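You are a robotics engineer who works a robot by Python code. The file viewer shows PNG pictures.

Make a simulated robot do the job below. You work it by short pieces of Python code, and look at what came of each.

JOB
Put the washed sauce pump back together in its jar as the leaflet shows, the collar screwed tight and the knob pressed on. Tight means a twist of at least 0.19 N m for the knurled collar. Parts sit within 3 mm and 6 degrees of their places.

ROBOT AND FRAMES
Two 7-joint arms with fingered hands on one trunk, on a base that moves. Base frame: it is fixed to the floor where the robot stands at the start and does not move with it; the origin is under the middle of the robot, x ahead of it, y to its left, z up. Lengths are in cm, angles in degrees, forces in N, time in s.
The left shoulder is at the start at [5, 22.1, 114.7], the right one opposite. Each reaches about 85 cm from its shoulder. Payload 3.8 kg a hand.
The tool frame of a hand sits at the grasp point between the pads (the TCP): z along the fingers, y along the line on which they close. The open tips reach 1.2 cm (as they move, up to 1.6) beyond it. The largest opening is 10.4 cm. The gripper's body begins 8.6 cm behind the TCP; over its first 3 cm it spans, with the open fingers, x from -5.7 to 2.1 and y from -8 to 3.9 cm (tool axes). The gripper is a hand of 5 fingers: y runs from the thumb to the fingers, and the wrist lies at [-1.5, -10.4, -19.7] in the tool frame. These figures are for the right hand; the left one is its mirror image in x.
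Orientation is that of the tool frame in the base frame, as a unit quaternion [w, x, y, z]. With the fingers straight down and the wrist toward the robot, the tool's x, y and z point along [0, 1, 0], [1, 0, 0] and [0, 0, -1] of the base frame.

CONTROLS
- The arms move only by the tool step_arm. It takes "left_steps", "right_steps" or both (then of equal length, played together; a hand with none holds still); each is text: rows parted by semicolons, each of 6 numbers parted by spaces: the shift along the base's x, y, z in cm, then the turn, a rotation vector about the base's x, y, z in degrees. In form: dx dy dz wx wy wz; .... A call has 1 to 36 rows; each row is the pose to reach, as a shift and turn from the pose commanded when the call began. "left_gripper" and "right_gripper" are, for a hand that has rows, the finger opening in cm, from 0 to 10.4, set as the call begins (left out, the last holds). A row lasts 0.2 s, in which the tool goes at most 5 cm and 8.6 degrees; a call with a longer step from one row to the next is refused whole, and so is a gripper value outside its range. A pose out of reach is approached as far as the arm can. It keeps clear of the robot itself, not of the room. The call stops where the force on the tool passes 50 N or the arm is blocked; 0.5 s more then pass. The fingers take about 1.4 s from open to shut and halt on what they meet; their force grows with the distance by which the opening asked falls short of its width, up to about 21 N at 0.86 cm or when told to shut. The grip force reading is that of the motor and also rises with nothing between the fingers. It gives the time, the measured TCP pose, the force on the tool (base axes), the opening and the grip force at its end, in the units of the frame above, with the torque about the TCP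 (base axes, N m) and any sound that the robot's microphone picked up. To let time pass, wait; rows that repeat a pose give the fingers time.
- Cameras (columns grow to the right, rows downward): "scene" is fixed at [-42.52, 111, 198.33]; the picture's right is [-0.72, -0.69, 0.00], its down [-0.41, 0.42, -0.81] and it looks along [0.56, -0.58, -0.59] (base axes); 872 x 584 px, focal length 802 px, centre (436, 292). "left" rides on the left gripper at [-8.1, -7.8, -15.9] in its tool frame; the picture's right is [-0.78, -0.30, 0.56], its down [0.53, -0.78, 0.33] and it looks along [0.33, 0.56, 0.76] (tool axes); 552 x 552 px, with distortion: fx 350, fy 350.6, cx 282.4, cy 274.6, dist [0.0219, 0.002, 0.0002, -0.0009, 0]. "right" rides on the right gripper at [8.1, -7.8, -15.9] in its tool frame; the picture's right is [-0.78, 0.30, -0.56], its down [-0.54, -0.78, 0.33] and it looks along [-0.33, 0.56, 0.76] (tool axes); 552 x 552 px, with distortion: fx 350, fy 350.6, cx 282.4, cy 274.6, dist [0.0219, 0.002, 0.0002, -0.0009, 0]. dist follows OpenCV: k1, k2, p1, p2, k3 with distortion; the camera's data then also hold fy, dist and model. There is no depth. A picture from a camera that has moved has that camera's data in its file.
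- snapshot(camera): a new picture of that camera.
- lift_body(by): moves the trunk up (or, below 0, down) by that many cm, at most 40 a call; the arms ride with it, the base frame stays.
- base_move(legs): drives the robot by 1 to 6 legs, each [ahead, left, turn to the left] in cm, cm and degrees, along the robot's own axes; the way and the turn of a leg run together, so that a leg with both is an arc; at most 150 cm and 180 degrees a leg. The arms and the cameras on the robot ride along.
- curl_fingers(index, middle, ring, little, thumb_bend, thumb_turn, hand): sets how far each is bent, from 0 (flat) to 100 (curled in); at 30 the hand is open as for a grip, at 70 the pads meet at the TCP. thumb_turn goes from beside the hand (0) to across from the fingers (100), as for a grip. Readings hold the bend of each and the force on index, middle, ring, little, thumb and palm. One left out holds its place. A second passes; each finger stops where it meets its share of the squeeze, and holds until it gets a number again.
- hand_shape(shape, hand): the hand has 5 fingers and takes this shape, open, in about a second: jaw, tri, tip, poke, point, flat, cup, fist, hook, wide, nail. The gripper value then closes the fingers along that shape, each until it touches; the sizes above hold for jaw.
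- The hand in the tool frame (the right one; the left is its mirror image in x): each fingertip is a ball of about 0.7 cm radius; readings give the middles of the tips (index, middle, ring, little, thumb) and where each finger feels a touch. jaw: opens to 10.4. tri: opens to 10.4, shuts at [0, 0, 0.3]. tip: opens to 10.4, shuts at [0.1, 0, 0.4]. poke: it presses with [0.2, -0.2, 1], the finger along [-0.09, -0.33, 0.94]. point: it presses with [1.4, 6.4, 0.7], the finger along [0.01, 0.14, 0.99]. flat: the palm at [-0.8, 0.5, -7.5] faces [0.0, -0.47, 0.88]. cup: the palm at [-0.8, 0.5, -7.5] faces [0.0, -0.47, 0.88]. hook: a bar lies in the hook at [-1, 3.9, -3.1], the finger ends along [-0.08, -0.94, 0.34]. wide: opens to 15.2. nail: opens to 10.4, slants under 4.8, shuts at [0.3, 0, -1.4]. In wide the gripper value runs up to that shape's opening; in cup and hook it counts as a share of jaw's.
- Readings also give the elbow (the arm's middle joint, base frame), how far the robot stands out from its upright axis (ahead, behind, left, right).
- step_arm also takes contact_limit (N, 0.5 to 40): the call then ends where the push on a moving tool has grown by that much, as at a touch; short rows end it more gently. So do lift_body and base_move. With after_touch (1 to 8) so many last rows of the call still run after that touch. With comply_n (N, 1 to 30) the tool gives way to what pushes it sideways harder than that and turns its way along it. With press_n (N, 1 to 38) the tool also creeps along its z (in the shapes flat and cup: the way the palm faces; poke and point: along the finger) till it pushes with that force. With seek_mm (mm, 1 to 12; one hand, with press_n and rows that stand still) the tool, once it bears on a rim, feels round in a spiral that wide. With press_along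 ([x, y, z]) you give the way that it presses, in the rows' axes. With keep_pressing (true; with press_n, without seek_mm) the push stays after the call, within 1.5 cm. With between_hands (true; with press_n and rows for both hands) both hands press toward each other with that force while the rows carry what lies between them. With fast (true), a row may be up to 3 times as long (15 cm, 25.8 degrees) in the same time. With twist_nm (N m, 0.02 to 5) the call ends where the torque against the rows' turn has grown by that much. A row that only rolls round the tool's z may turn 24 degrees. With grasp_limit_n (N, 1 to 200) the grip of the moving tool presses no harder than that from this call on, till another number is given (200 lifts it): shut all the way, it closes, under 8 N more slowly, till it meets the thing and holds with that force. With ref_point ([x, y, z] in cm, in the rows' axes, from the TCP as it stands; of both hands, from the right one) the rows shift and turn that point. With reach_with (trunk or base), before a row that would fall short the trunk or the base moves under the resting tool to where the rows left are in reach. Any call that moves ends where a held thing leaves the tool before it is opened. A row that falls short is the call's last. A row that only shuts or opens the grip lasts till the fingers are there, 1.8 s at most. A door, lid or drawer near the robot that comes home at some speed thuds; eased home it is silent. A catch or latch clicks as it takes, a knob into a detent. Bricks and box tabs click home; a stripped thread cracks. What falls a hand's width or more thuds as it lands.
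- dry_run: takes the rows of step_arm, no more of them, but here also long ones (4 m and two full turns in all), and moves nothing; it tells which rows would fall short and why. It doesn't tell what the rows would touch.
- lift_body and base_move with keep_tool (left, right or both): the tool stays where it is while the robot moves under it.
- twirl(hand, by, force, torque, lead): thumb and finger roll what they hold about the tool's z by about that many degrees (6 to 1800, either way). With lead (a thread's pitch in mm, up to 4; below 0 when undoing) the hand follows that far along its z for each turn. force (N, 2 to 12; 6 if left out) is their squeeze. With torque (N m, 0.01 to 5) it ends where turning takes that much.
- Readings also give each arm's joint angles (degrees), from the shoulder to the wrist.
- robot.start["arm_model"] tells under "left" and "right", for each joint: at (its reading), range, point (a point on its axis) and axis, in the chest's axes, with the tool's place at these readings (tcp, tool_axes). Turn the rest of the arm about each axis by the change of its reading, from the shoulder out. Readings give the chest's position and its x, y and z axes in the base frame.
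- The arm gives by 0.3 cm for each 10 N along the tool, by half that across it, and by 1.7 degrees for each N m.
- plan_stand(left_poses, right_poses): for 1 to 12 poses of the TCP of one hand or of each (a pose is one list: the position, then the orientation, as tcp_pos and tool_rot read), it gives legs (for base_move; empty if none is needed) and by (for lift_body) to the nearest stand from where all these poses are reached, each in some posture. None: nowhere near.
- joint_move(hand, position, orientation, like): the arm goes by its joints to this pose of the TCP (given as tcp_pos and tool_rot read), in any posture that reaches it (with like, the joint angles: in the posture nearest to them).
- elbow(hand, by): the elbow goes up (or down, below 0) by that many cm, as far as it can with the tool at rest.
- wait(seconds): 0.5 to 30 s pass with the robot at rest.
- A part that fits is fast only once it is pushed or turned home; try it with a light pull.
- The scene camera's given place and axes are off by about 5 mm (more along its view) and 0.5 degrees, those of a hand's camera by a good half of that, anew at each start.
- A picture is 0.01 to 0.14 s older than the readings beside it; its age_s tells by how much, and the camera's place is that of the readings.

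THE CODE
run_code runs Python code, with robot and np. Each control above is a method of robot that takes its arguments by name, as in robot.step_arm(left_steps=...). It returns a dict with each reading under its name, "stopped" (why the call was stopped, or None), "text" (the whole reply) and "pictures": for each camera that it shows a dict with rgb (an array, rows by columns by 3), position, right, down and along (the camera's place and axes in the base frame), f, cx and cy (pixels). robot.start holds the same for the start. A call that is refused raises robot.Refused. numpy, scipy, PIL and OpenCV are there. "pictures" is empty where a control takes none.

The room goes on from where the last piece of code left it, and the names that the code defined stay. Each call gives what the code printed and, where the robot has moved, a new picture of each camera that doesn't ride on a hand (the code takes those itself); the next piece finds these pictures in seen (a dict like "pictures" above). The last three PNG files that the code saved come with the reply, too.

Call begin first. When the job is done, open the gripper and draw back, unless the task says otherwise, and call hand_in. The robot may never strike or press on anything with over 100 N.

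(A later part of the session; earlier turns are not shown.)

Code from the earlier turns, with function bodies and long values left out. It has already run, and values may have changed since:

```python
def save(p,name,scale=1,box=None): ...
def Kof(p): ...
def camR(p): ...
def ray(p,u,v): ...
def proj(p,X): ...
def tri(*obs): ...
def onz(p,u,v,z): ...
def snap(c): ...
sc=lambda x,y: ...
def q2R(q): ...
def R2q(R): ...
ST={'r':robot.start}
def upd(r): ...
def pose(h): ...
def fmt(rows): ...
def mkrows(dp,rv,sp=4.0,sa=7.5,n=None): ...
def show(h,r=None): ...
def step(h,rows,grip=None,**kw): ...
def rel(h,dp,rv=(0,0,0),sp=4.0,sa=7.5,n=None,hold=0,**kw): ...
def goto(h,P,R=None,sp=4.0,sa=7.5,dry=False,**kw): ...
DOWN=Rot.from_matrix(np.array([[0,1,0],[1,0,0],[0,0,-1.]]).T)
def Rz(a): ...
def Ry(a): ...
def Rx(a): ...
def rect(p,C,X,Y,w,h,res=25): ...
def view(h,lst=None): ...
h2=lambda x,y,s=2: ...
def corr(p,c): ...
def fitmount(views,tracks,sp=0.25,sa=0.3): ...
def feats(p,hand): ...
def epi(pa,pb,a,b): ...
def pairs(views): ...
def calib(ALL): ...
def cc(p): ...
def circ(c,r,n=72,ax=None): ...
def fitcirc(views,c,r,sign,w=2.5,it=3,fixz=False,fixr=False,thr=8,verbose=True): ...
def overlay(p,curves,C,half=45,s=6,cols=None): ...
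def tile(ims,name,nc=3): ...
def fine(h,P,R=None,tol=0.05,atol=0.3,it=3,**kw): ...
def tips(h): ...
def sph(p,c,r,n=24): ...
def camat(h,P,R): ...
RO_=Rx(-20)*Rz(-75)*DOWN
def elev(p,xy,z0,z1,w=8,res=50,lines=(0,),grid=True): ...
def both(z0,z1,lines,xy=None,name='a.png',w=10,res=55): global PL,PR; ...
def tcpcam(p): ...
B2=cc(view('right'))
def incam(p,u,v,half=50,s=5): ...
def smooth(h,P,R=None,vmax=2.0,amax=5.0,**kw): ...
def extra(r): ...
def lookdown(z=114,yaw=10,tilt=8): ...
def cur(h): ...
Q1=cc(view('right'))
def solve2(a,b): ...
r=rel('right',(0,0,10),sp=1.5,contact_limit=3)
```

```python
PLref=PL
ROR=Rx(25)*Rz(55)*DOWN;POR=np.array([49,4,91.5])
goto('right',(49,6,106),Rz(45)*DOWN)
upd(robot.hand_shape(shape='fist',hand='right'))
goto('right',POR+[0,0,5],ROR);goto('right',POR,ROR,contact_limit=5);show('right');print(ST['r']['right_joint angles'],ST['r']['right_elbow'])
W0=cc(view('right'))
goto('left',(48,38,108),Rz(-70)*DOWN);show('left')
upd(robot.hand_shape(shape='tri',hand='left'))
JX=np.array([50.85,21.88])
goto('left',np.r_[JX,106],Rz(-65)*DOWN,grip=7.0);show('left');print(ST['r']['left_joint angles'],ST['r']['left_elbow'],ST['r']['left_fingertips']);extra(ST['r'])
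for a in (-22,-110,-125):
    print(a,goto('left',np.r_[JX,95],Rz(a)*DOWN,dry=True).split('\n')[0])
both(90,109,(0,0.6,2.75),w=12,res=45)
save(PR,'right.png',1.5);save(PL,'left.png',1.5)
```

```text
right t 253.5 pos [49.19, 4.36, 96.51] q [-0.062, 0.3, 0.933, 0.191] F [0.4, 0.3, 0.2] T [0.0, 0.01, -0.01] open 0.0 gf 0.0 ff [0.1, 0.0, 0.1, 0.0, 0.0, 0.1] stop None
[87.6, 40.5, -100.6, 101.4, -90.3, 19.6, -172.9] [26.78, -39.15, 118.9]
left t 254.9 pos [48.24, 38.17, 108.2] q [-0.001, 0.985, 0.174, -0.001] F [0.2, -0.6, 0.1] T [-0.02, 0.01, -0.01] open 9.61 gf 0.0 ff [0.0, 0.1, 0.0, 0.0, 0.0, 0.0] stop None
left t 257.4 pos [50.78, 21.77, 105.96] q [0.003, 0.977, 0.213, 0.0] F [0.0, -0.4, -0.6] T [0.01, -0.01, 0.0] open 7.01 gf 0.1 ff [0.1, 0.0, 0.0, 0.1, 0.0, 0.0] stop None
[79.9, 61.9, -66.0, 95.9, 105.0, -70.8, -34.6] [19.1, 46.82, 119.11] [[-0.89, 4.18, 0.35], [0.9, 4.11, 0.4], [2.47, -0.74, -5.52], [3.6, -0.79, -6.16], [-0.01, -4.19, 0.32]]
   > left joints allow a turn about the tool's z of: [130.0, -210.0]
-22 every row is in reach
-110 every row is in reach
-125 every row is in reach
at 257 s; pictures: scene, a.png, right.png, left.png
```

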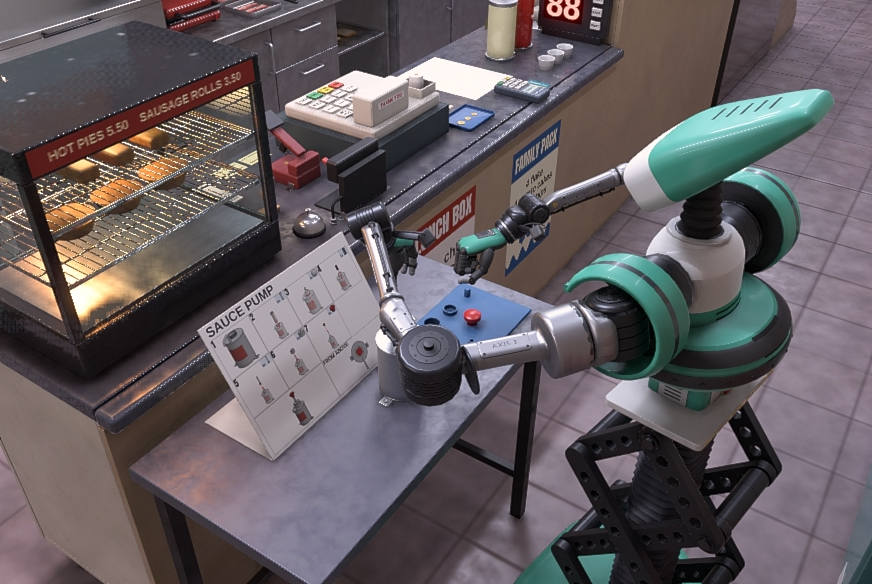

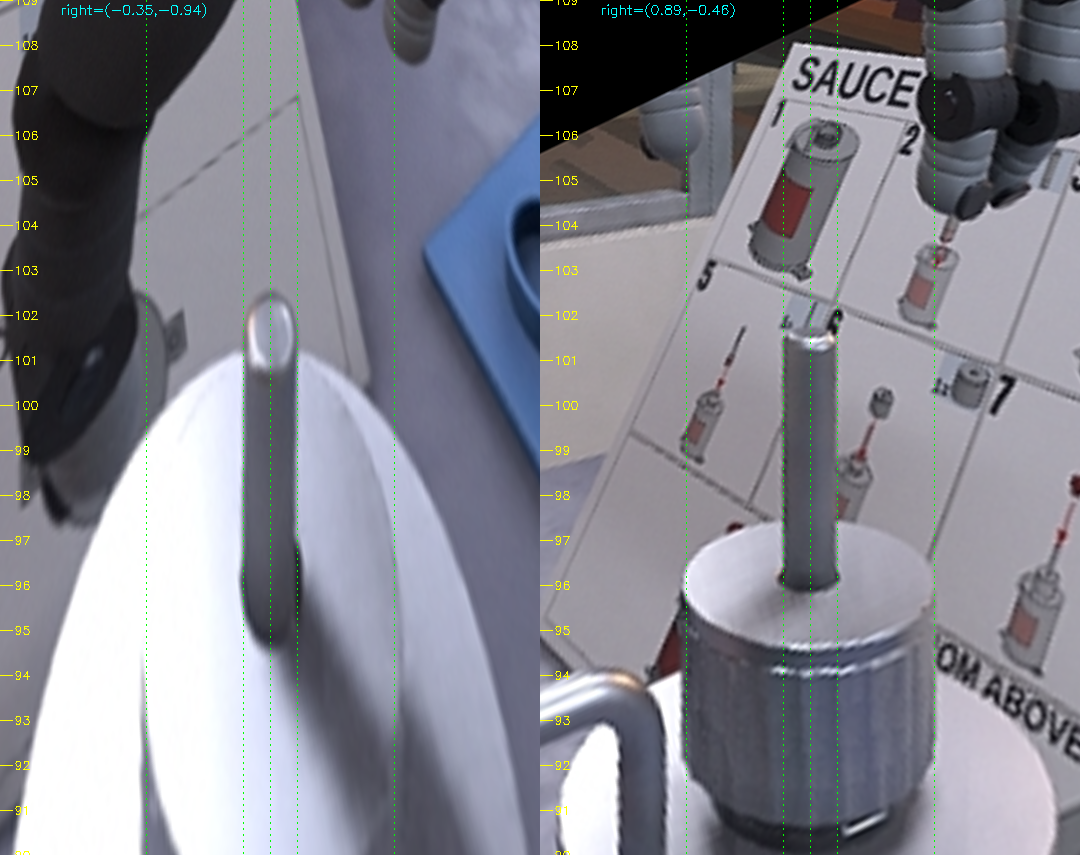

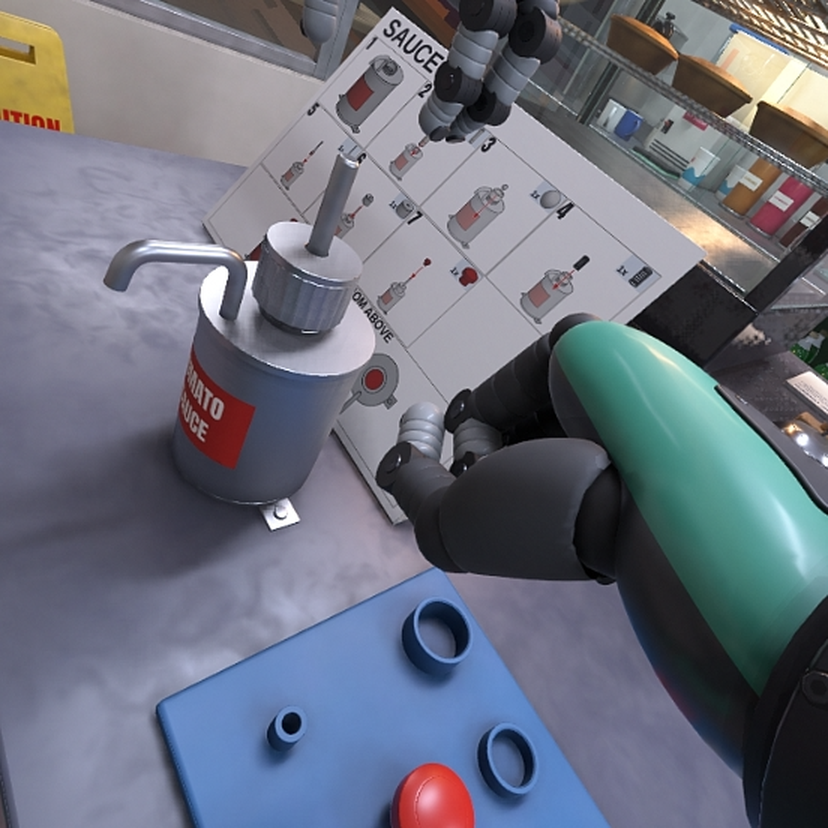

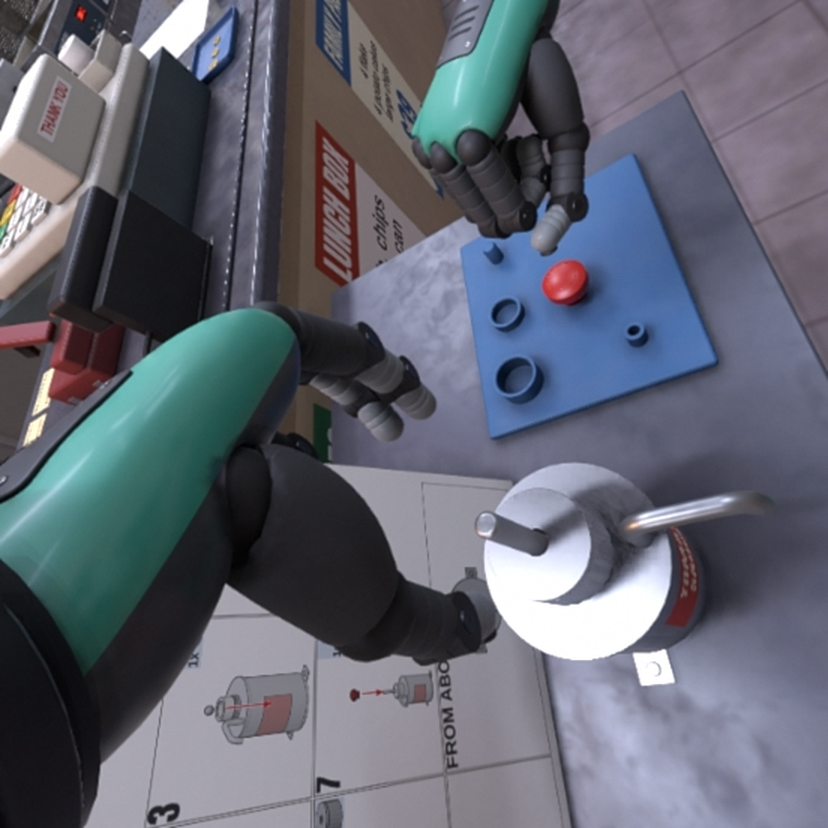

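```python
YA=-28
goto('left',np.r_[JX,104],Rz(YA)*DOWN)
rel('left',np.r_[JX,95.4]-cur('left'),sp=1.2,contact_limit=3,hold=1);show('left');print(cur('left'))
r=rel('left',(0,0,0),hold=5,grip=0,grasp_limit_n=12);r=rel('left',(0,0,0),hold=4);show('left');print(r['left_fingertips']);extra(r)
both(90,105,(0,0.6,2.75),w=12,res=45)
```

```text
left t 262.8 pos [50.86, 21.92, 95.31] q [-0.003, 0.856, 0.517, 0.0] F [-0.8, 0.2, 0.4] T [-0.01, 0.0, -0.04] open 7.01 gf 0.1 ff [0.0, 0.1, 0.1, 0.0, 0.0, 0.0] stop None
[50.86 21.92 95.31]
left t 266.5 pos [50.84, 21.88, 95.3] q [-0.002, 0.856, 0.517, 0.0] F [1.9, 0.1, 1.1] T [-0.03, -0.01, -0.01] open 4.8 gf 11.8 ff [6.8, 6.4, 0.0, 0.0, 11.0, 0.0] stop None
[[-0.94, 3.26, 0.38], [0.88, 3.1, 0.43], [2.57, -0.41, -6.58], [3.74, -0.64, -7.03], [0.0, -3.2, 0.29]]
   > left_mean force: [1.99, 0.16, 0.64]
   > left_touch: [[-0.75, 2.73, 0.42], [0.75, 2.66, 0.4], -, -, [-0.01, -2.63, 0.31]]
   > right_mean force: [-0.04, 0.32, -0.11]
   > left joints allow a turn about the tool's z of: [170.0, -160.0]
at 267 s; pictures: scene, a.png
```

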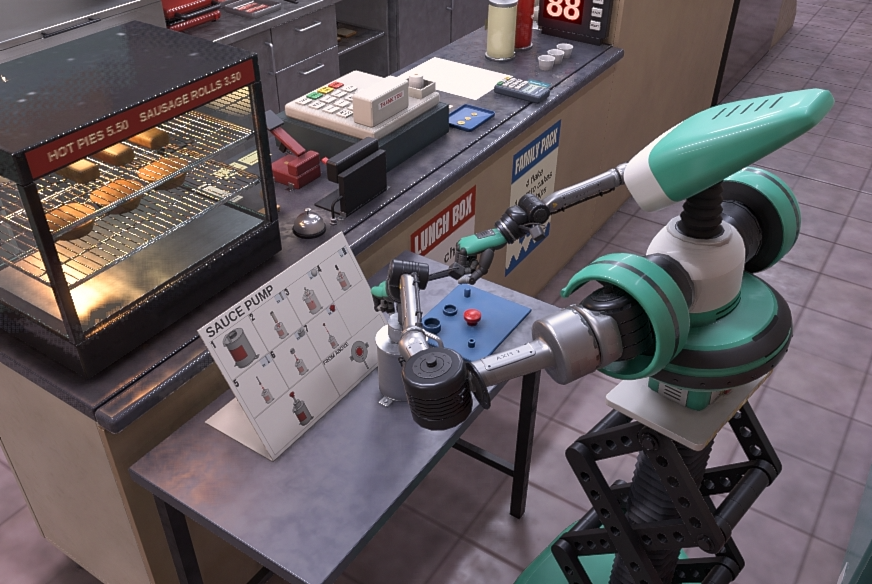

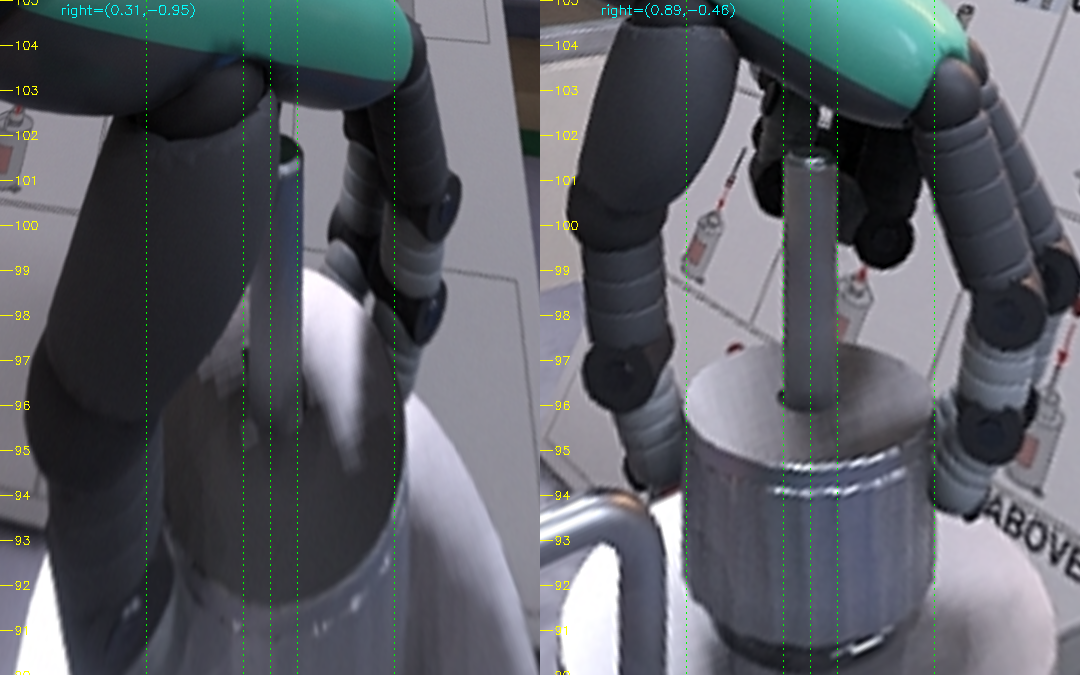

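```python
rel('left',(0.04,0,0))
r=rel('left',(0,0,0),(0,0,-90),n=15,hold=2,press_n=3,twist_nm=0.15);show('left');extra(r)
both(90,105,(0,0.6,2.75),w=12,res=45)
```

```text
left t 270.4 pos [50.87, 21.78, 95.19] q [0.002, 0.971, -0.241, 0.003] F [0.4, -1.6, 1.9] T [0.04, -0.02, 0.05] open 4.78 gf 12.6 ff [6.2, 6.7, 0.0, 0.0, 11.1, 0.1] stop None
   > left_mean force: [0.23, -0.82, 2.57]
   > left_touch: [[-0.73, 2.69, 0.39], [0.76, 2.59, 0.39], -, -, [-0.14, -2.85, 0.31]]
   > right_mean force: [0.07, -0.09, 0.37]
   > left joints allow a turn about the tool's z of: [80.0, -240.0]
at 270 s; pictures: scene, a.png
```

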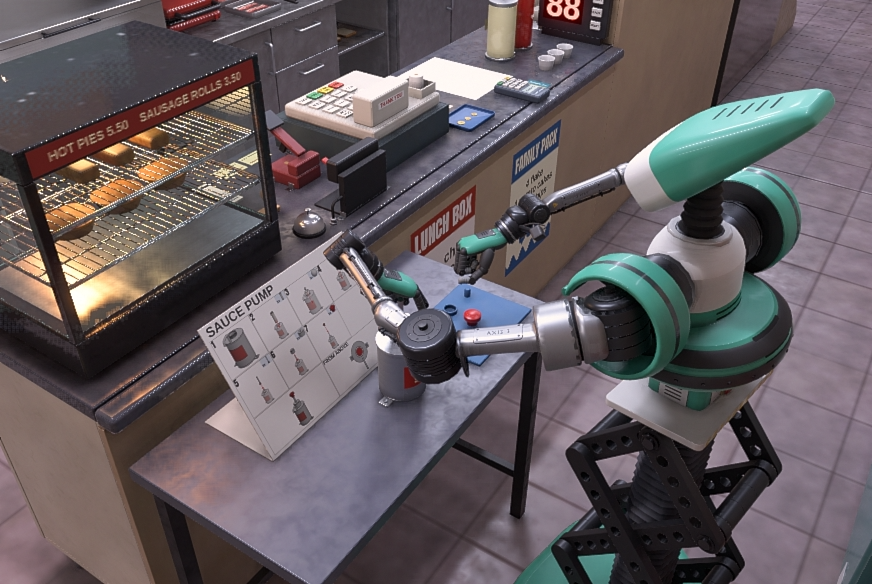

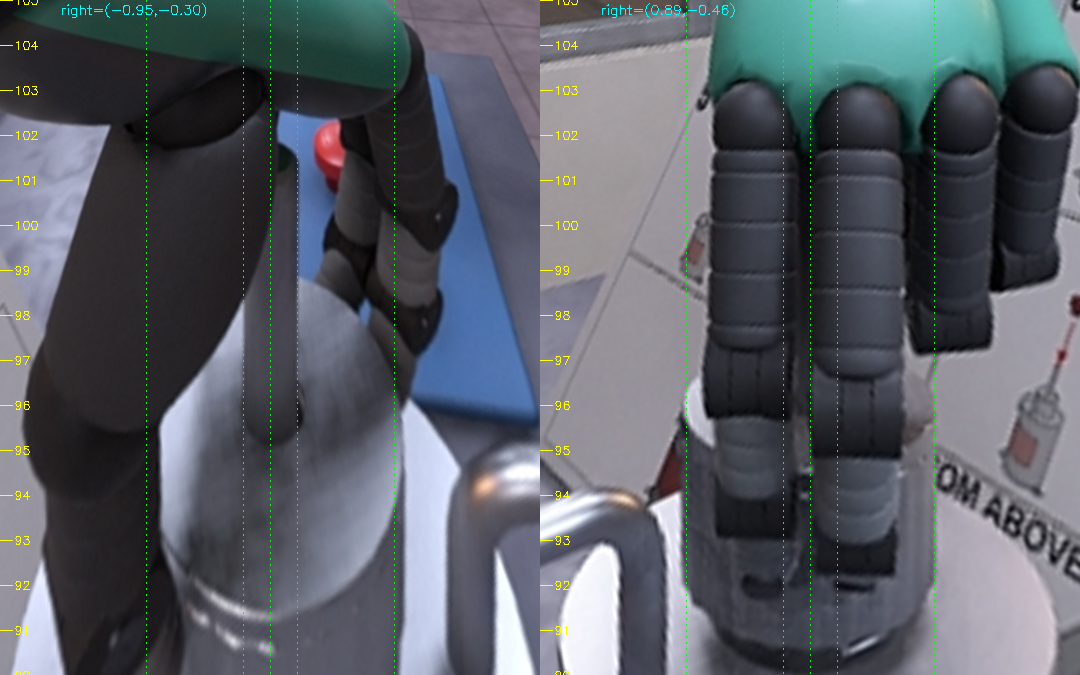

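```python
HS=[]
def yawof(h):
    y=pose(h)[1].apply([0,1,0]);return np.degrees(np.arctan2(y[1],y[0]))
def back(z=None):
    rel('left',(0,0,0),hold=2,grip=6.8)
    c=cur('left');z=c[2]+0.04 if z is None else z
    rv=(Rz(YA)*DOWN*pose('left')[1].inv()).as_rotvec(degrees=True)
    dp=np.r_[(np.array([50.87,21.87])-c[:2])*0.6,z-c[2]]
    r=rel('left',dp,rv,sa=7.5,contact_limit=5)
    if r['stopped']: print('back stopped',r['stopped'])
    p=cc(view('right'));HS.append(p);return r
def grab(lim=12):
    rel('left',(0,0,0),hold=4,grip=0,grasp_limit_n=lim);r=rel('left',(0,0,0),hold=3)
    f=np.array(r['left_mean force']);print(' grab',r['left_tcp_pos'],f,r['left_opening'],r['left_finger forces'])
    if np.hypot(*f[:2])>1.5: rel('left',np.r_[np.clip(f[:2]*0.025,-.12,.12),0])
def stroke(tw=0.15,deg=90,n=15):
    r=rel('left',(0,0,0),(0,0,-deg),n=n,hold=2,press_n=3,twist_nm=tw)
    print(' turn',r['left_tcp_pos'],'yaw %.1f'%yawof('left'),r.get('left_mean force',r['left_force']),r['left_wrist_torque'],r['stopped'],[l for l in r['text'].split('\n') if 'sound' in l or 'heard' in l]);return r
for i in range(3):
    if back()['stopped']: break
    grab();r=stroke()
    if r['stopped']: break
else: back()
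tile([elev(p,JX,89,99,7,55,(0,2.75)) for p in [W0]+HS],'a.png',5)
```

```text
grab [51.02, 21.82, 95.15] [ 1.34 -1.18  0.17] 4.77 [5.8, 6.8, 0.0, 0.0, 10.8, 0.0]
 turn [50.77, 21.74, 94.9] yaw -118.1 [0.69, -0.09, 3.09] [-0.1, 0.05, 0.05] None []
 grab [50.91, 21.93, 94.86] [-0.99 -0.15  0.01] 4.82 [6.0, 5.4, 0.1, 0.0, 12.0, 0.0]
 turn [50.72, 21.83, 94.77] yaw -118.1 [-1.53, 2.4, 3.13] [-0.01, 0.04, 0.08] None []
 grab [50.91, 21.64, 94.69] [ 1.48 -1.04  0.35] 4.69 [6.2, 6.5, 0.1, 0.0, 10.6, 0.0]
 turn [50.84, 21.81, 94.63] yaw -117.9 [-4.31, 1.12, 2.43] [-0.03, 0.01, 0.03] None []
at 311 s; pictures: scene, a.png
```

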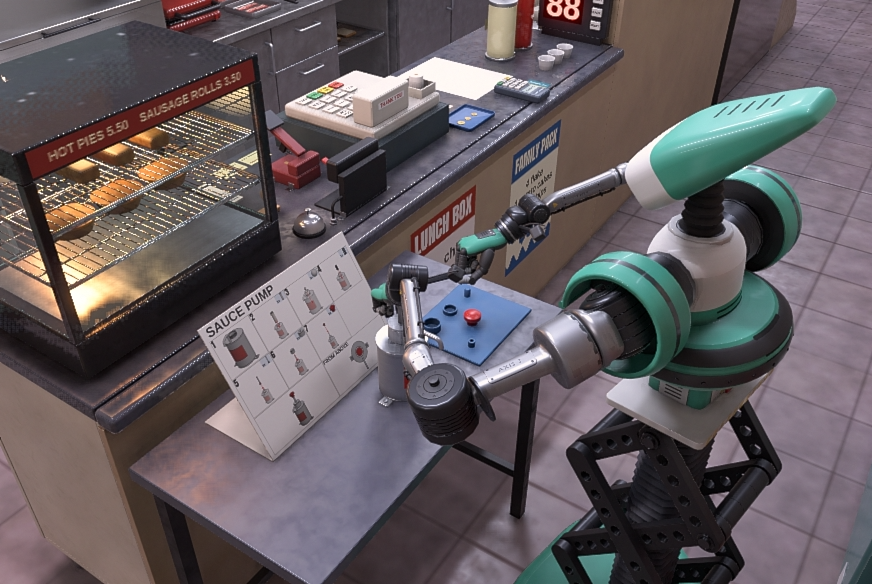

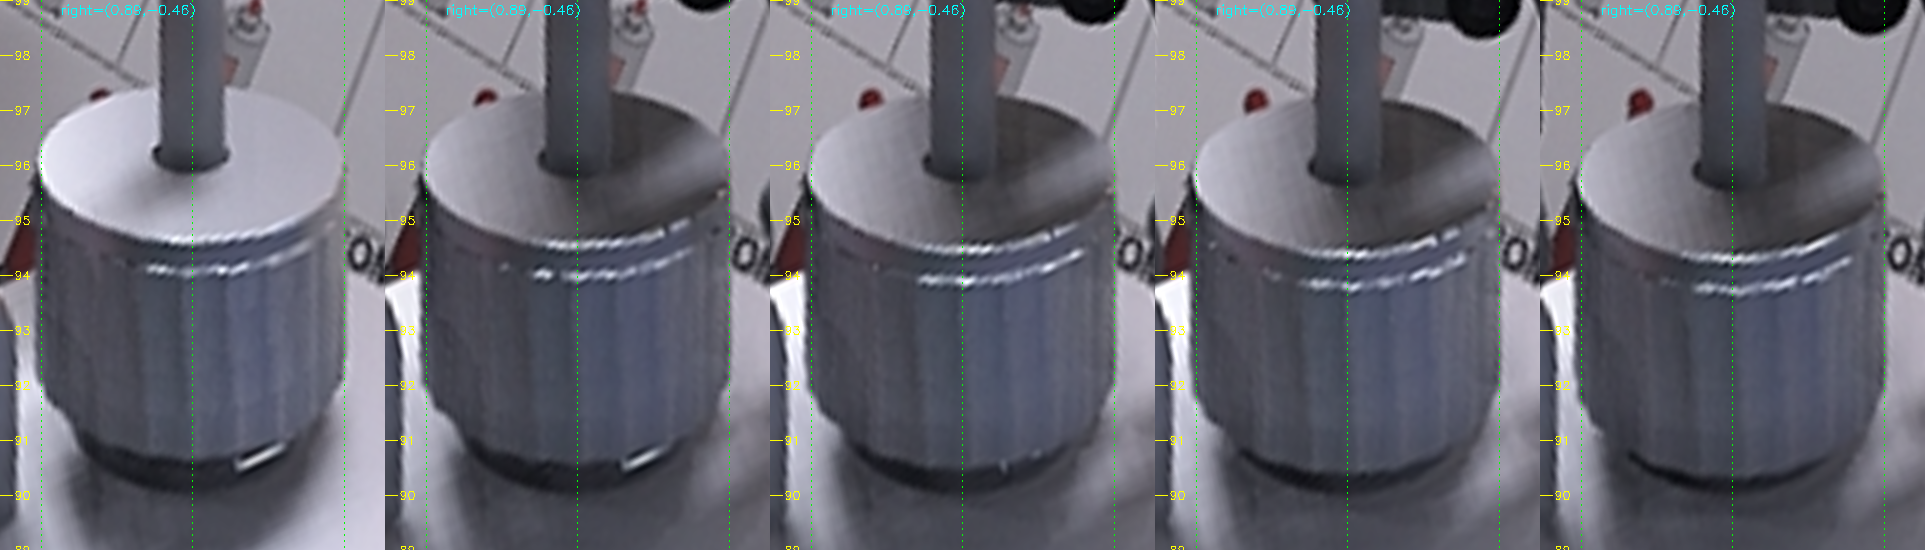

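```python
def grab(lim=12):
    rel('left',(0,0,0),hold=4,grip=0,grasp_limit_n=lim);r=rel('left',(0,0,0),hold=3)
    print(' grab',r['left_tcp_pos'],r['left_mean force'],r['left_wrist_torque'],r['left_opening'],r['left_finger forces'])
rel('left',np.array([50.83,21.85,95.05])-cur('left'))
zs=[94.95,94.9,94.8,94.75,94.7]
for i in range(5):
    grab(14);r=stroke()
    if r['stopped']: break
    if back(zs[i])['stopped']: break
HS.append(cc(view('right')))
tile([elev(p,JX,89,103,7,45,(0,2.75)) for p in HS[3:]],'a.png',7)
```

```text
grab [50.75, 21.87, 94.95] [2.88, -0.74, 0.05] [0.01, 0.01, 0.0] 4.79 [7.7, 8.0, 0.0, 0.0, 12.9, 0.0]
 turn [50.83, 21.85, 94.82] yaw -118.1 [3.27, 0.3, 2.87] [0.01, 0.0, 0.03] None []
 grab [50.92, 22.0, 95.0] [0.47, 0.08, -0.17] [0.0, -0.03, 0.0] 4.72 [6.2, 6.8, 0.1, 0.1, 13.1, 0.0]
 turn [50.87, 21.85, 94.93] yaw -118.2 [0.49, 0.07, 3.32] [0.05, -0.04, 0.03] None []
 grab [50.96, 21.79, 94.7] [-0.48, 0.4, -0.21] [0.0, -0.01, 0.03] 4.71 [6.7, 6.5, 0.0, 0.1, 14.0, 0.0]
 turn [50.97, 21.95, 94.66] yaw -118.0 [-1.18, -0.67, 2.48] [-0.04, 0.04, 0.01] None []
 grab [50.92, 21.8, 94.66] [0.34, -0.77, -0.04] [0.0, -0.01, 0.06] 4.66 [6.8, 6.7, 0.0, 0.0, 13.3, 0.0]
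 turn [50.86, 21.78, 94.61] yaw -118.4 [-2.66, -1.52, 3.25] [0.04, 0.03, 0.06] None []
 grab [51.04, 21.9, 94.54] [0.88, -0.19, -0.03] [0.01, -0.01, 0.02] 4.7 [7.2, 6.5, 0.0, 0.0, 13.2, 0.0]
 turn [50.93, 21.78, 94.49] yaw -117.9 [0.11, 0.13, 2.53] [0.05, -0.04, 0.01] None []
at 370 s; pictures: scene
```

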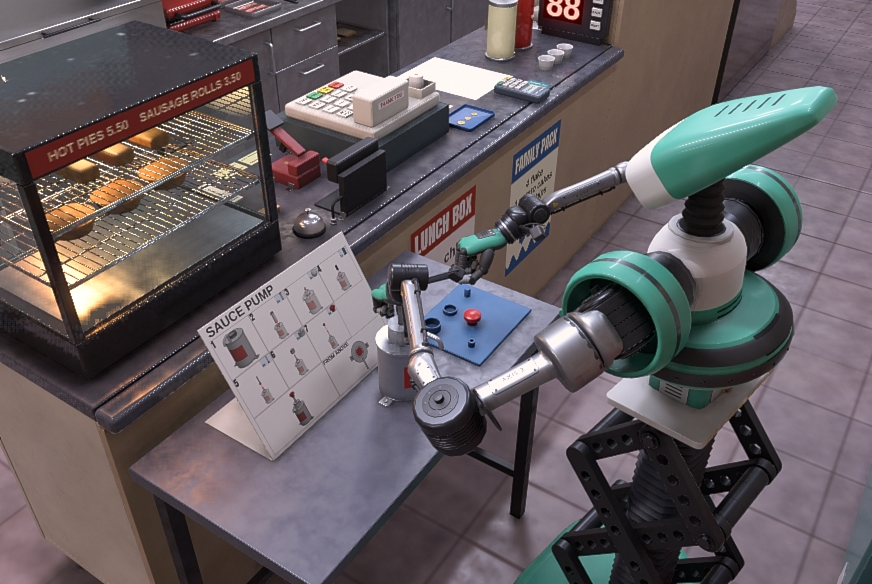

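```python
print(len(HS),ST['r']['left_joint angles'],ST['r']['left_elbow'])
tile([elev(p,JX,89,103,7,45,(0,2.75)) for p in HS[4:9]],'a.png',5)
```

```text
10 [43.2, 59.4, -43.4, 109.6, 60.9, -61.7, 11.9] [15.27, 46.07, 111.0]
at 370 s; pictures: a.png
```

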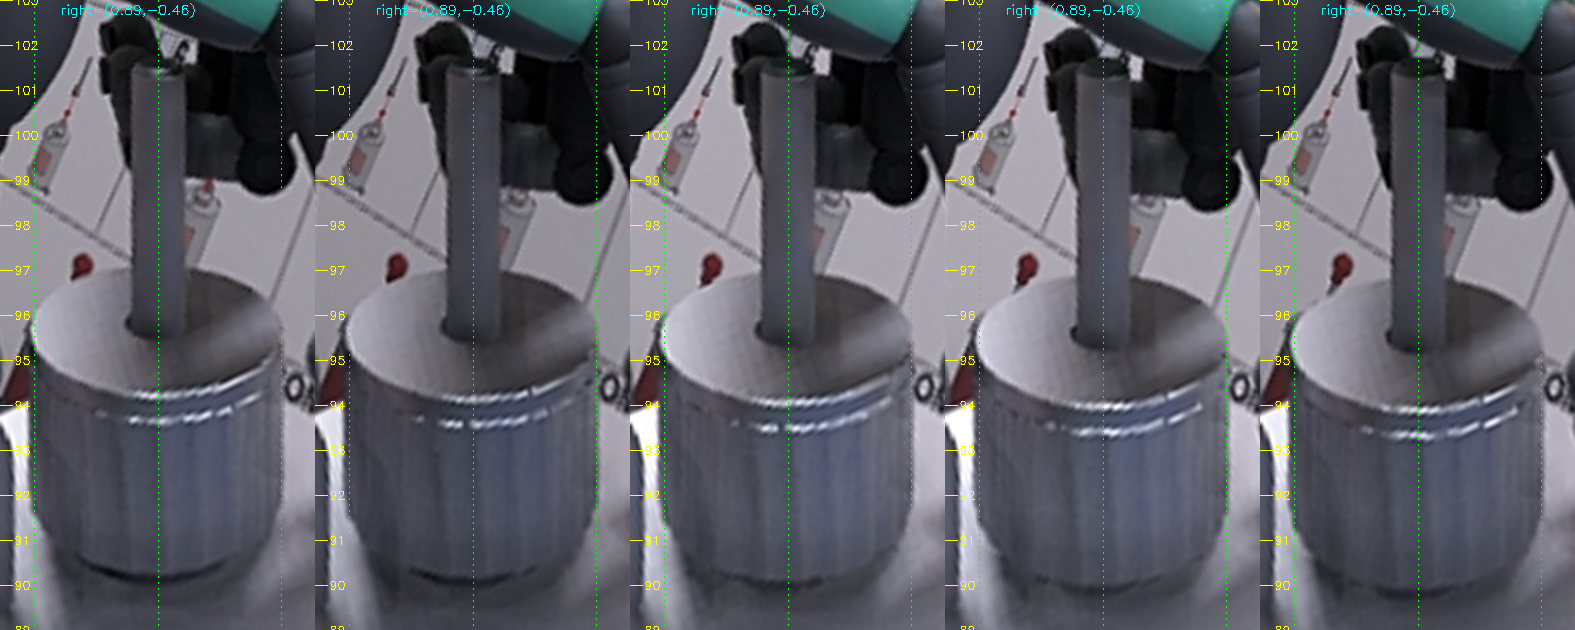

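```python
for i in range(2):
    grab(16);r=stroke(0.15,90,22)
    if r['stopped']: break
    if back(94.7)['stopped']: break
show('left');extra(r)
HS.append(cc(view('right')))
tile([elev(p,JX,89,103,7,45,(0,2.75)) for p in HS[9:]],'a.png',5)
```

```text
grab [50.78, 21.73, 94.59] [1.2, -0.35, -0.25] [-0.02, -0.02, 0.01] 4.65 [8.4, 8.7, 0.0, 0.0, 15.9, 0.0]
 turn [50.76, 21.74, 94.58] yaw -117.9 [-0.23, 0.88, 2.6] [-0.01, 0.02, 0.02] None []
 grab [50.7, 21.76, 94.72] [0.39, -0.34, 0.16] [-0.03, -0.01, 0.03] 4.66 [8.1, 8.5, 0.1, 0.0, 15.6, 0.0]
 turn [50.88, 21.88, 94.51] yaw -117.7 [-1.78, -0.56, 2.61] [0.02, 0.01, 0.02] None []
left t 395.4 pos [50.88, 21.89, 94.75] q [0.0, 0.857, 0.515, -0.005] F [-0.3, 0.4, 0.2] T [0.01, -0.01, 0.02] open 6.93 gf 0.0 ff [0.0, 0.1, 0.1, 0.0, 0.0, 0.0] stop None
   > left_mean force: [-1.78, -0.56, 2.61]
   > left_touch: [[-0.8, 2.65, 0.34], [0.8, 2.52, 0.42], -, -, [0.11, -2.81, 0.26]]
   > right_mean force: [-0.56, -0.3, -0.03]
   > left joints allow a turn about the tool's z of: [80.0, -240.0]
at 395 s; pictures: scene, a.png
```

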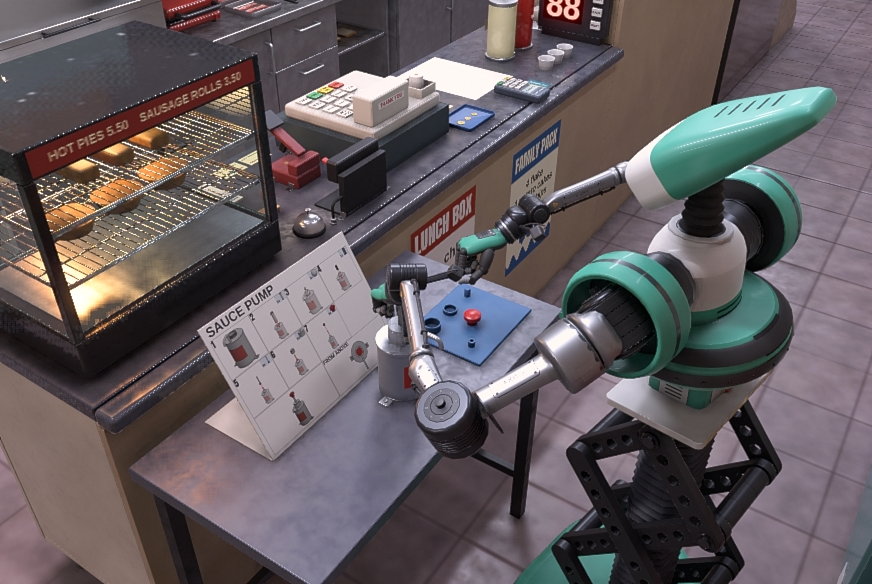

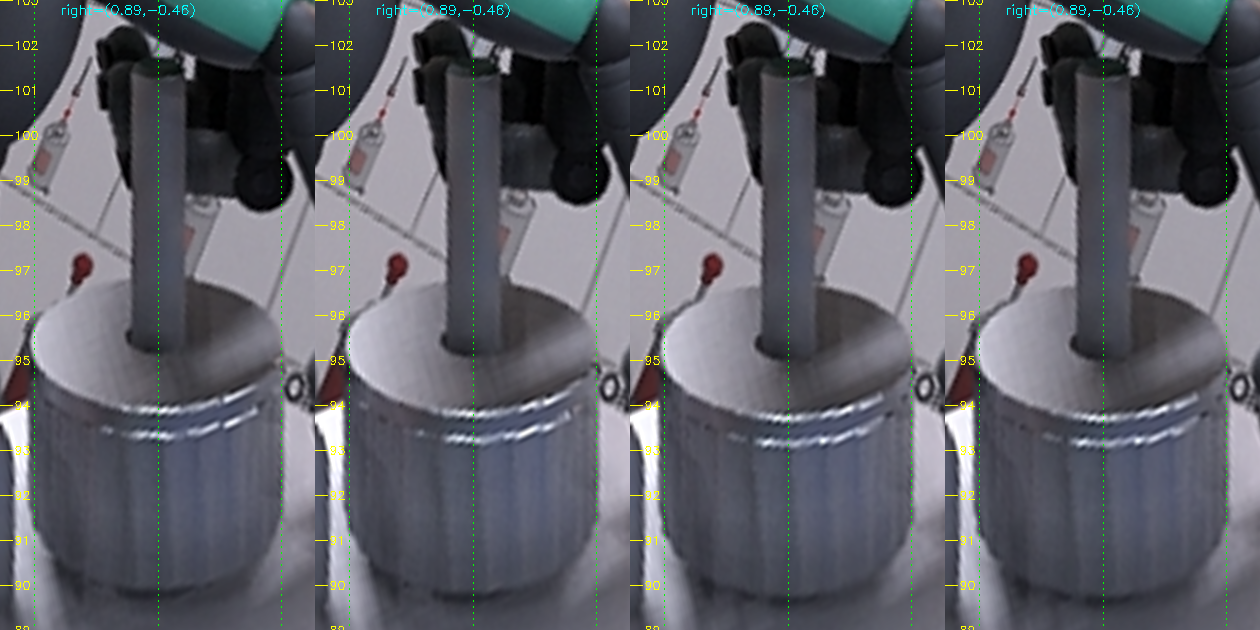

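```python
for i in range(2):
    grab(16);r=stroke(0.15,90,22)
    if r['stopped']: break
    if back(94.6)['stopped']: break
show('left');extra(r)
HS.append(cc(view('right')))
tile([elev(p,JX,89,103,7,45,(0,2.75)) for p in HS[12:]],'a.png',5)
```

```text
grab [50.88, 21.84, 94.7] [0.81, 0.52, 0.14] [0.01, 0.02, 0.07] 4.68 [7.7, 8.2, 0.1, 0.0, 16.0, 0.0]
 turn [50.82, 21.81, 94.49] yaw -101.8 [-0.4, 0.4, 0.9] [0.07, -0.02, 0.15] stopped in row 19 (left hand): the torque grew by the amount asked; the commanded pose is now the measured one []
left t 402.9 pos [50.82, 21.81, 94.49] q [-0.001, 0.995, -0.103, -0.001] F [-0.4, 0.4, 0.9] T [0.07, -0.02, 0.15] open 4.67 gf 16.2 ff [7.8, 8.7, 0.0, 0.0, 16.5, 0.1] stop stopped in row 19 (left hand): the torque grew by the amount asked; the commanded pose is now the measured one
   > left_touch: [[-0.74, 2.61, 0.4], [0.66, 2.67, 0.34], -, -, [-0.16, -2.82, 0.37]]
   > left joints allow a turn about the tool's z of: [100.0, -230.0]
   > stopped in row 19 (left hand): the torque grew by the amount asked; the commanded pose is now the measured one
at 403 s; pictures: scene, a.png
```

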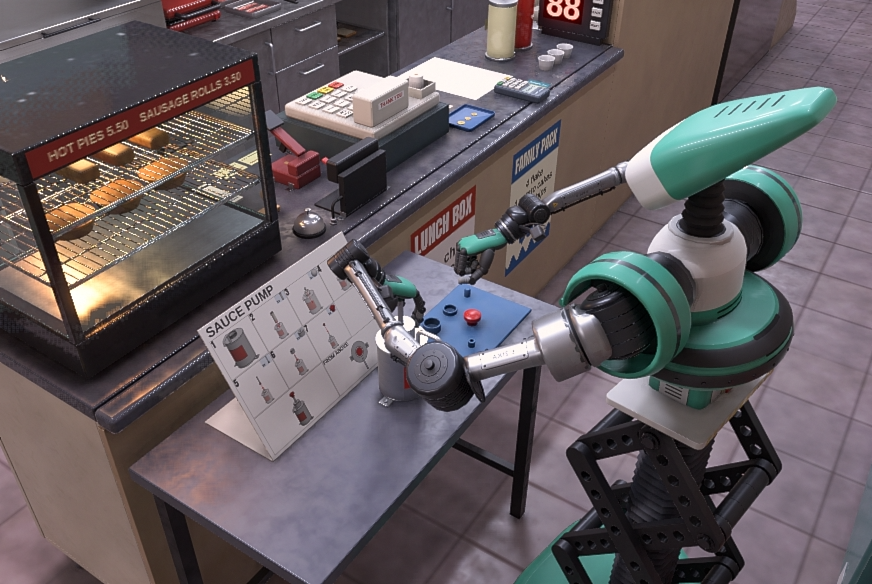

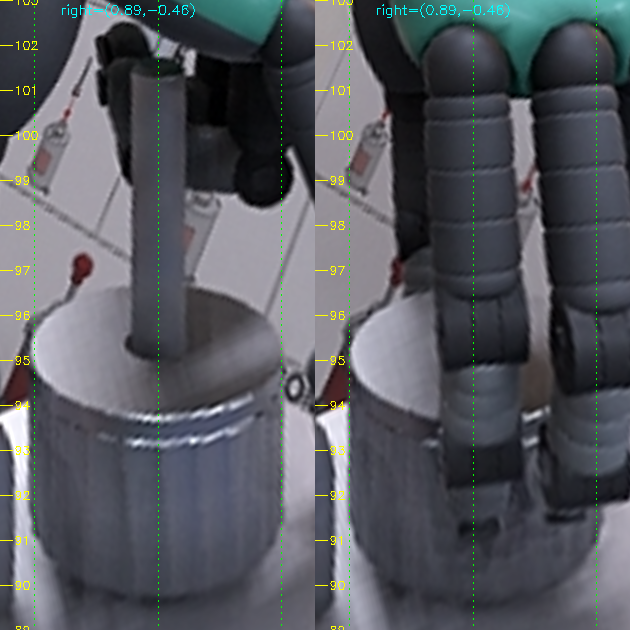

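```python
def tq(h='left',n=6):
    T=[];Fs=[]
    for i in range(n):
        r=rel(h,(0,0,0),n=1);T.append(r[h+'_wrist_torque']);Fs.append(r[h+'_force'])
    return np.mean(T,0),np.mean(Fs,0)
print('held',*tq())
YA=-45;back(94.6)
print('open',*tq(n=8))
grab(20);print('gripped',*tq())
for i in range(16):
    r=rel('left',(0,0,0),(0,0,-2),n=2,hold=1,twist_nm=0.2)
    T,Fm=tq(n=5);print('yaw %.1f'%yawof('left'),np.round(T,3),Fm,r['stopped'],r['left_fingertips'][4],[l for l in r['text'].split('\n') if 'sound' in l or 'heard' in l])
    if T[2]>0.27: break
```

```text
held [0.02 0.   0.2 ] [-1.73  0.38  0.78]
open [ 0.    0.   -0.01] [-0.04 -0.38 -0.08]
 grab [50.87, 21.85, 94.49] [-0.21, 0.66, 0.06] [0.03, 0.0, 0.0] 4.52 [9.9, 9.5, 0.0, 0.0, 19.8, 0.0]
gripped [-0.    0.02 -0.04] [0.02 0.87 0.  ]
yaw -46.6 [-0.   -0.    0.06] [1.68 2.   0.2 ] None [-0.11, -3.28, 0.32] []
yaw -48.8 [-0.01 -0.04  0.25] [ 1.36  1.6  -0.44] None [-0.11, -3.28, 0.32] []
yaw -50.6 [ 0.01 -0.04  0.27] [ 0.74  1.64 -2.7 ] None [0.07, -3.35, 0.34] []
at 424 s; pictures: scene
```

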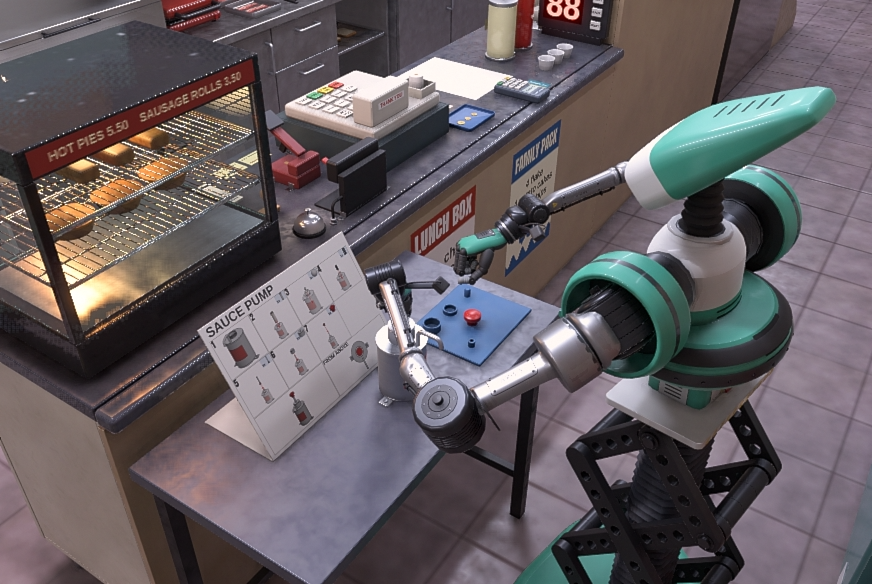

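```python
r=rel('left',(0,0,0),(0,0,-2),n=2,hold=1,twist_nm=0.12)
T,Fm=tq(n=10);print('yaw %.1f'%yawof('left'),T[2],Fm,r['stopped'],r['left_fingertips']);extra(r)
r=rel('left',(0,0,0),hold=4,grip=6.8);extra(r);print('open',*tq(n=6))
r=rel('left',(0,0,10),sp=1.5,contact_limit=3);show('left')
both(89,104,(0,0.6,2.75),w=12,res=45)
```

```text
yaw -52.3 0.28800000000000003 [-1.54 -0.54 -3.75] None [[-0.94, 3.01, 0.38], [1.05, 3.03, 0.5], [2.47, -0.43, -6.55], [3.65, -0.49, -7.0], [0.07, -3.35, 0.34]]
   > left_touch: [[-0.96, 2.68, 0.43], [0.82, 2.49, 0.47], -, -, [-0.13, -2.78, 0.31]]
   > left joints allow a turn about the tool's z of: [150.0, -110.0]
   > left_mean force: [-0.22, 0.0, -1.01]
   > right_mean force: [-0.15, 0.0, -0.06]
   > left joints allow a turn about the tool's z of: [150.0, -110.0]
open [ 0.    0.   -0.02] [-0.15 -0.13 -0.23]
left t 435.6 pos [50.88, 21.68, 104.62] q [0.0, 0.948, 0.319, 0.001] F [0.6, 0.1, 1.0] T [0.02, -0.01, 0.0] open 6.93 gf 0.0 ff [0.0, 0.0, 0.0, 0.0, 0.0, 0.1] stop None
at 436 s; pictures: scene, a.png
```

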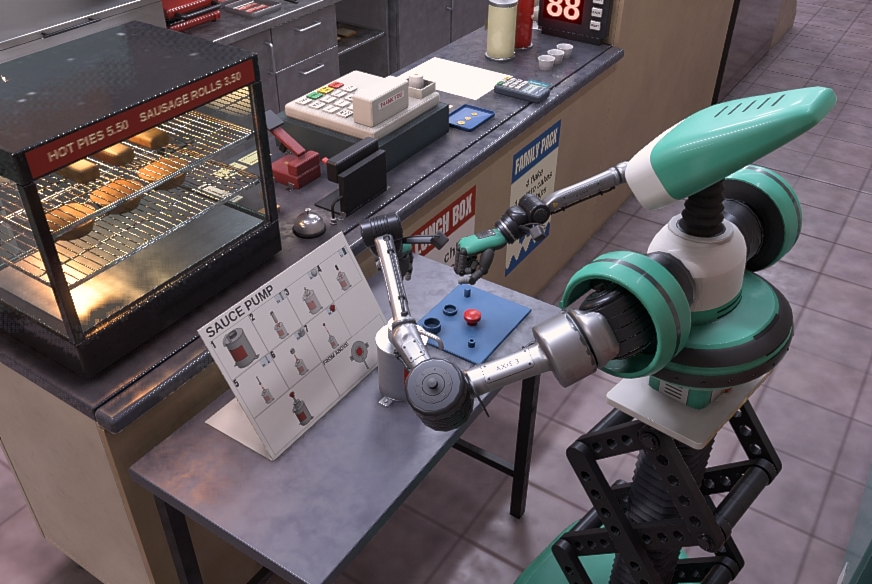

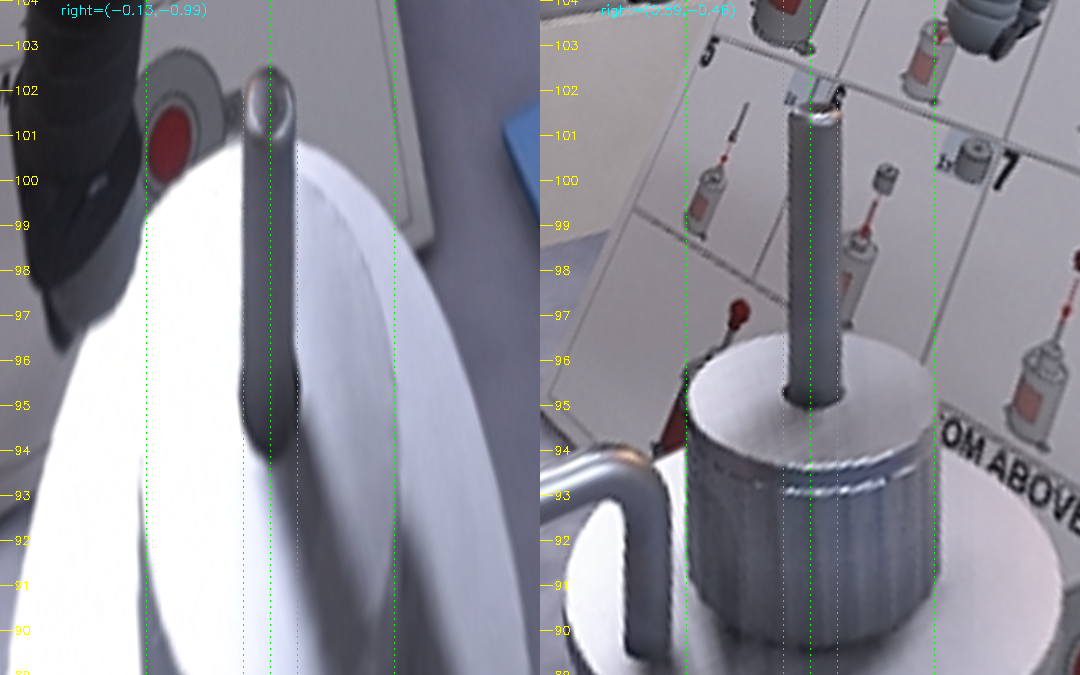

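```python
goto('left',(48,38,108),Rz(-70)*DOWN)
upd(robot.hand_shape(shape='fist',hand='left'))
PO2=np.array([50,38,94.0])
goto('left',PO2+[0,1,5],RO_);goto('left',PO2,RO_,contact_limit=6);show('left');print(ST['r']['left_joint angles'],ST['r']['left_elbow'])
RK=Rz(10)*DOWN
goto('right',(50,-4,99),RK)
upd(robot.hand_shape(shape='tri',hand='right'))
goto('right',(44,-8,86),Rx(10)*Ry(-15)*RK,grip=6.2);show('right')
K0=cc(view('right'))
goto('right',(50,-5,93),RK);goto('right',(53.7,-4.38,87),RK);show('right')
K1=cc(view('right'))
KX=np.array([53.7,-4.38])
tile([elev(K0,KX,77,85,7,70,(0,2.0)),elev(B2,KX,77,85,7,70,(0,2.0)),elev(K1,KX,77,85,7,70,(0,2.0))],'a.png',3)
cv=[circ(np.r_[KX,81.1],2.0,40),circ(np.r_[KX,81.7],1.0,24),circ(np.r_[KX,78.7],1.2,24)]
tile([overlay(p,cv,np.r_[KX,80.5],55,4) for p in (K0,K1,Q1)],'b.png',3)
```

```text
left t 442.1 pos [50.02, 37.96, 94.17] q [0.166, 0.978, 0.127, -0.024] F [-0.1, 0.3, 0.2] T [0.0, 0.0, 0.01] open 0.02 gf 0.0 ff [0.0, 0.0, 0.0, 0.1, 0.0, 0.0] stop None
[45.5, 52.2, -25.4, 55.2, 110.8, -93.4, -84.5] [17.55, 44.29, 110.28]
right t 446.1 pos [45.72, -7.08, 89.44] q [0.035, 0.645, 0.755, 0.109] F [-0.1, 0.4, 0.0] T [0.0, -0.02, -0.01] open 6.05 gf 0.1 ff [0.0, 0.0, 0.0, 0.0, 0.1, 0.1] stop None
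right t 447.9 pos [53.5, -4.33, 87.02] q [0.001, 0.642, 0.766, 0.0] F [0.4, 0.4, -0.5] T [0.01, -0.01, 0.0] open 6.24 gf 0.0 ff [0.1, 0.1, 0.0, 0.1, 0.0, 0.0] stop None
at 448 s; pictures: scene, a.png, b.png
```

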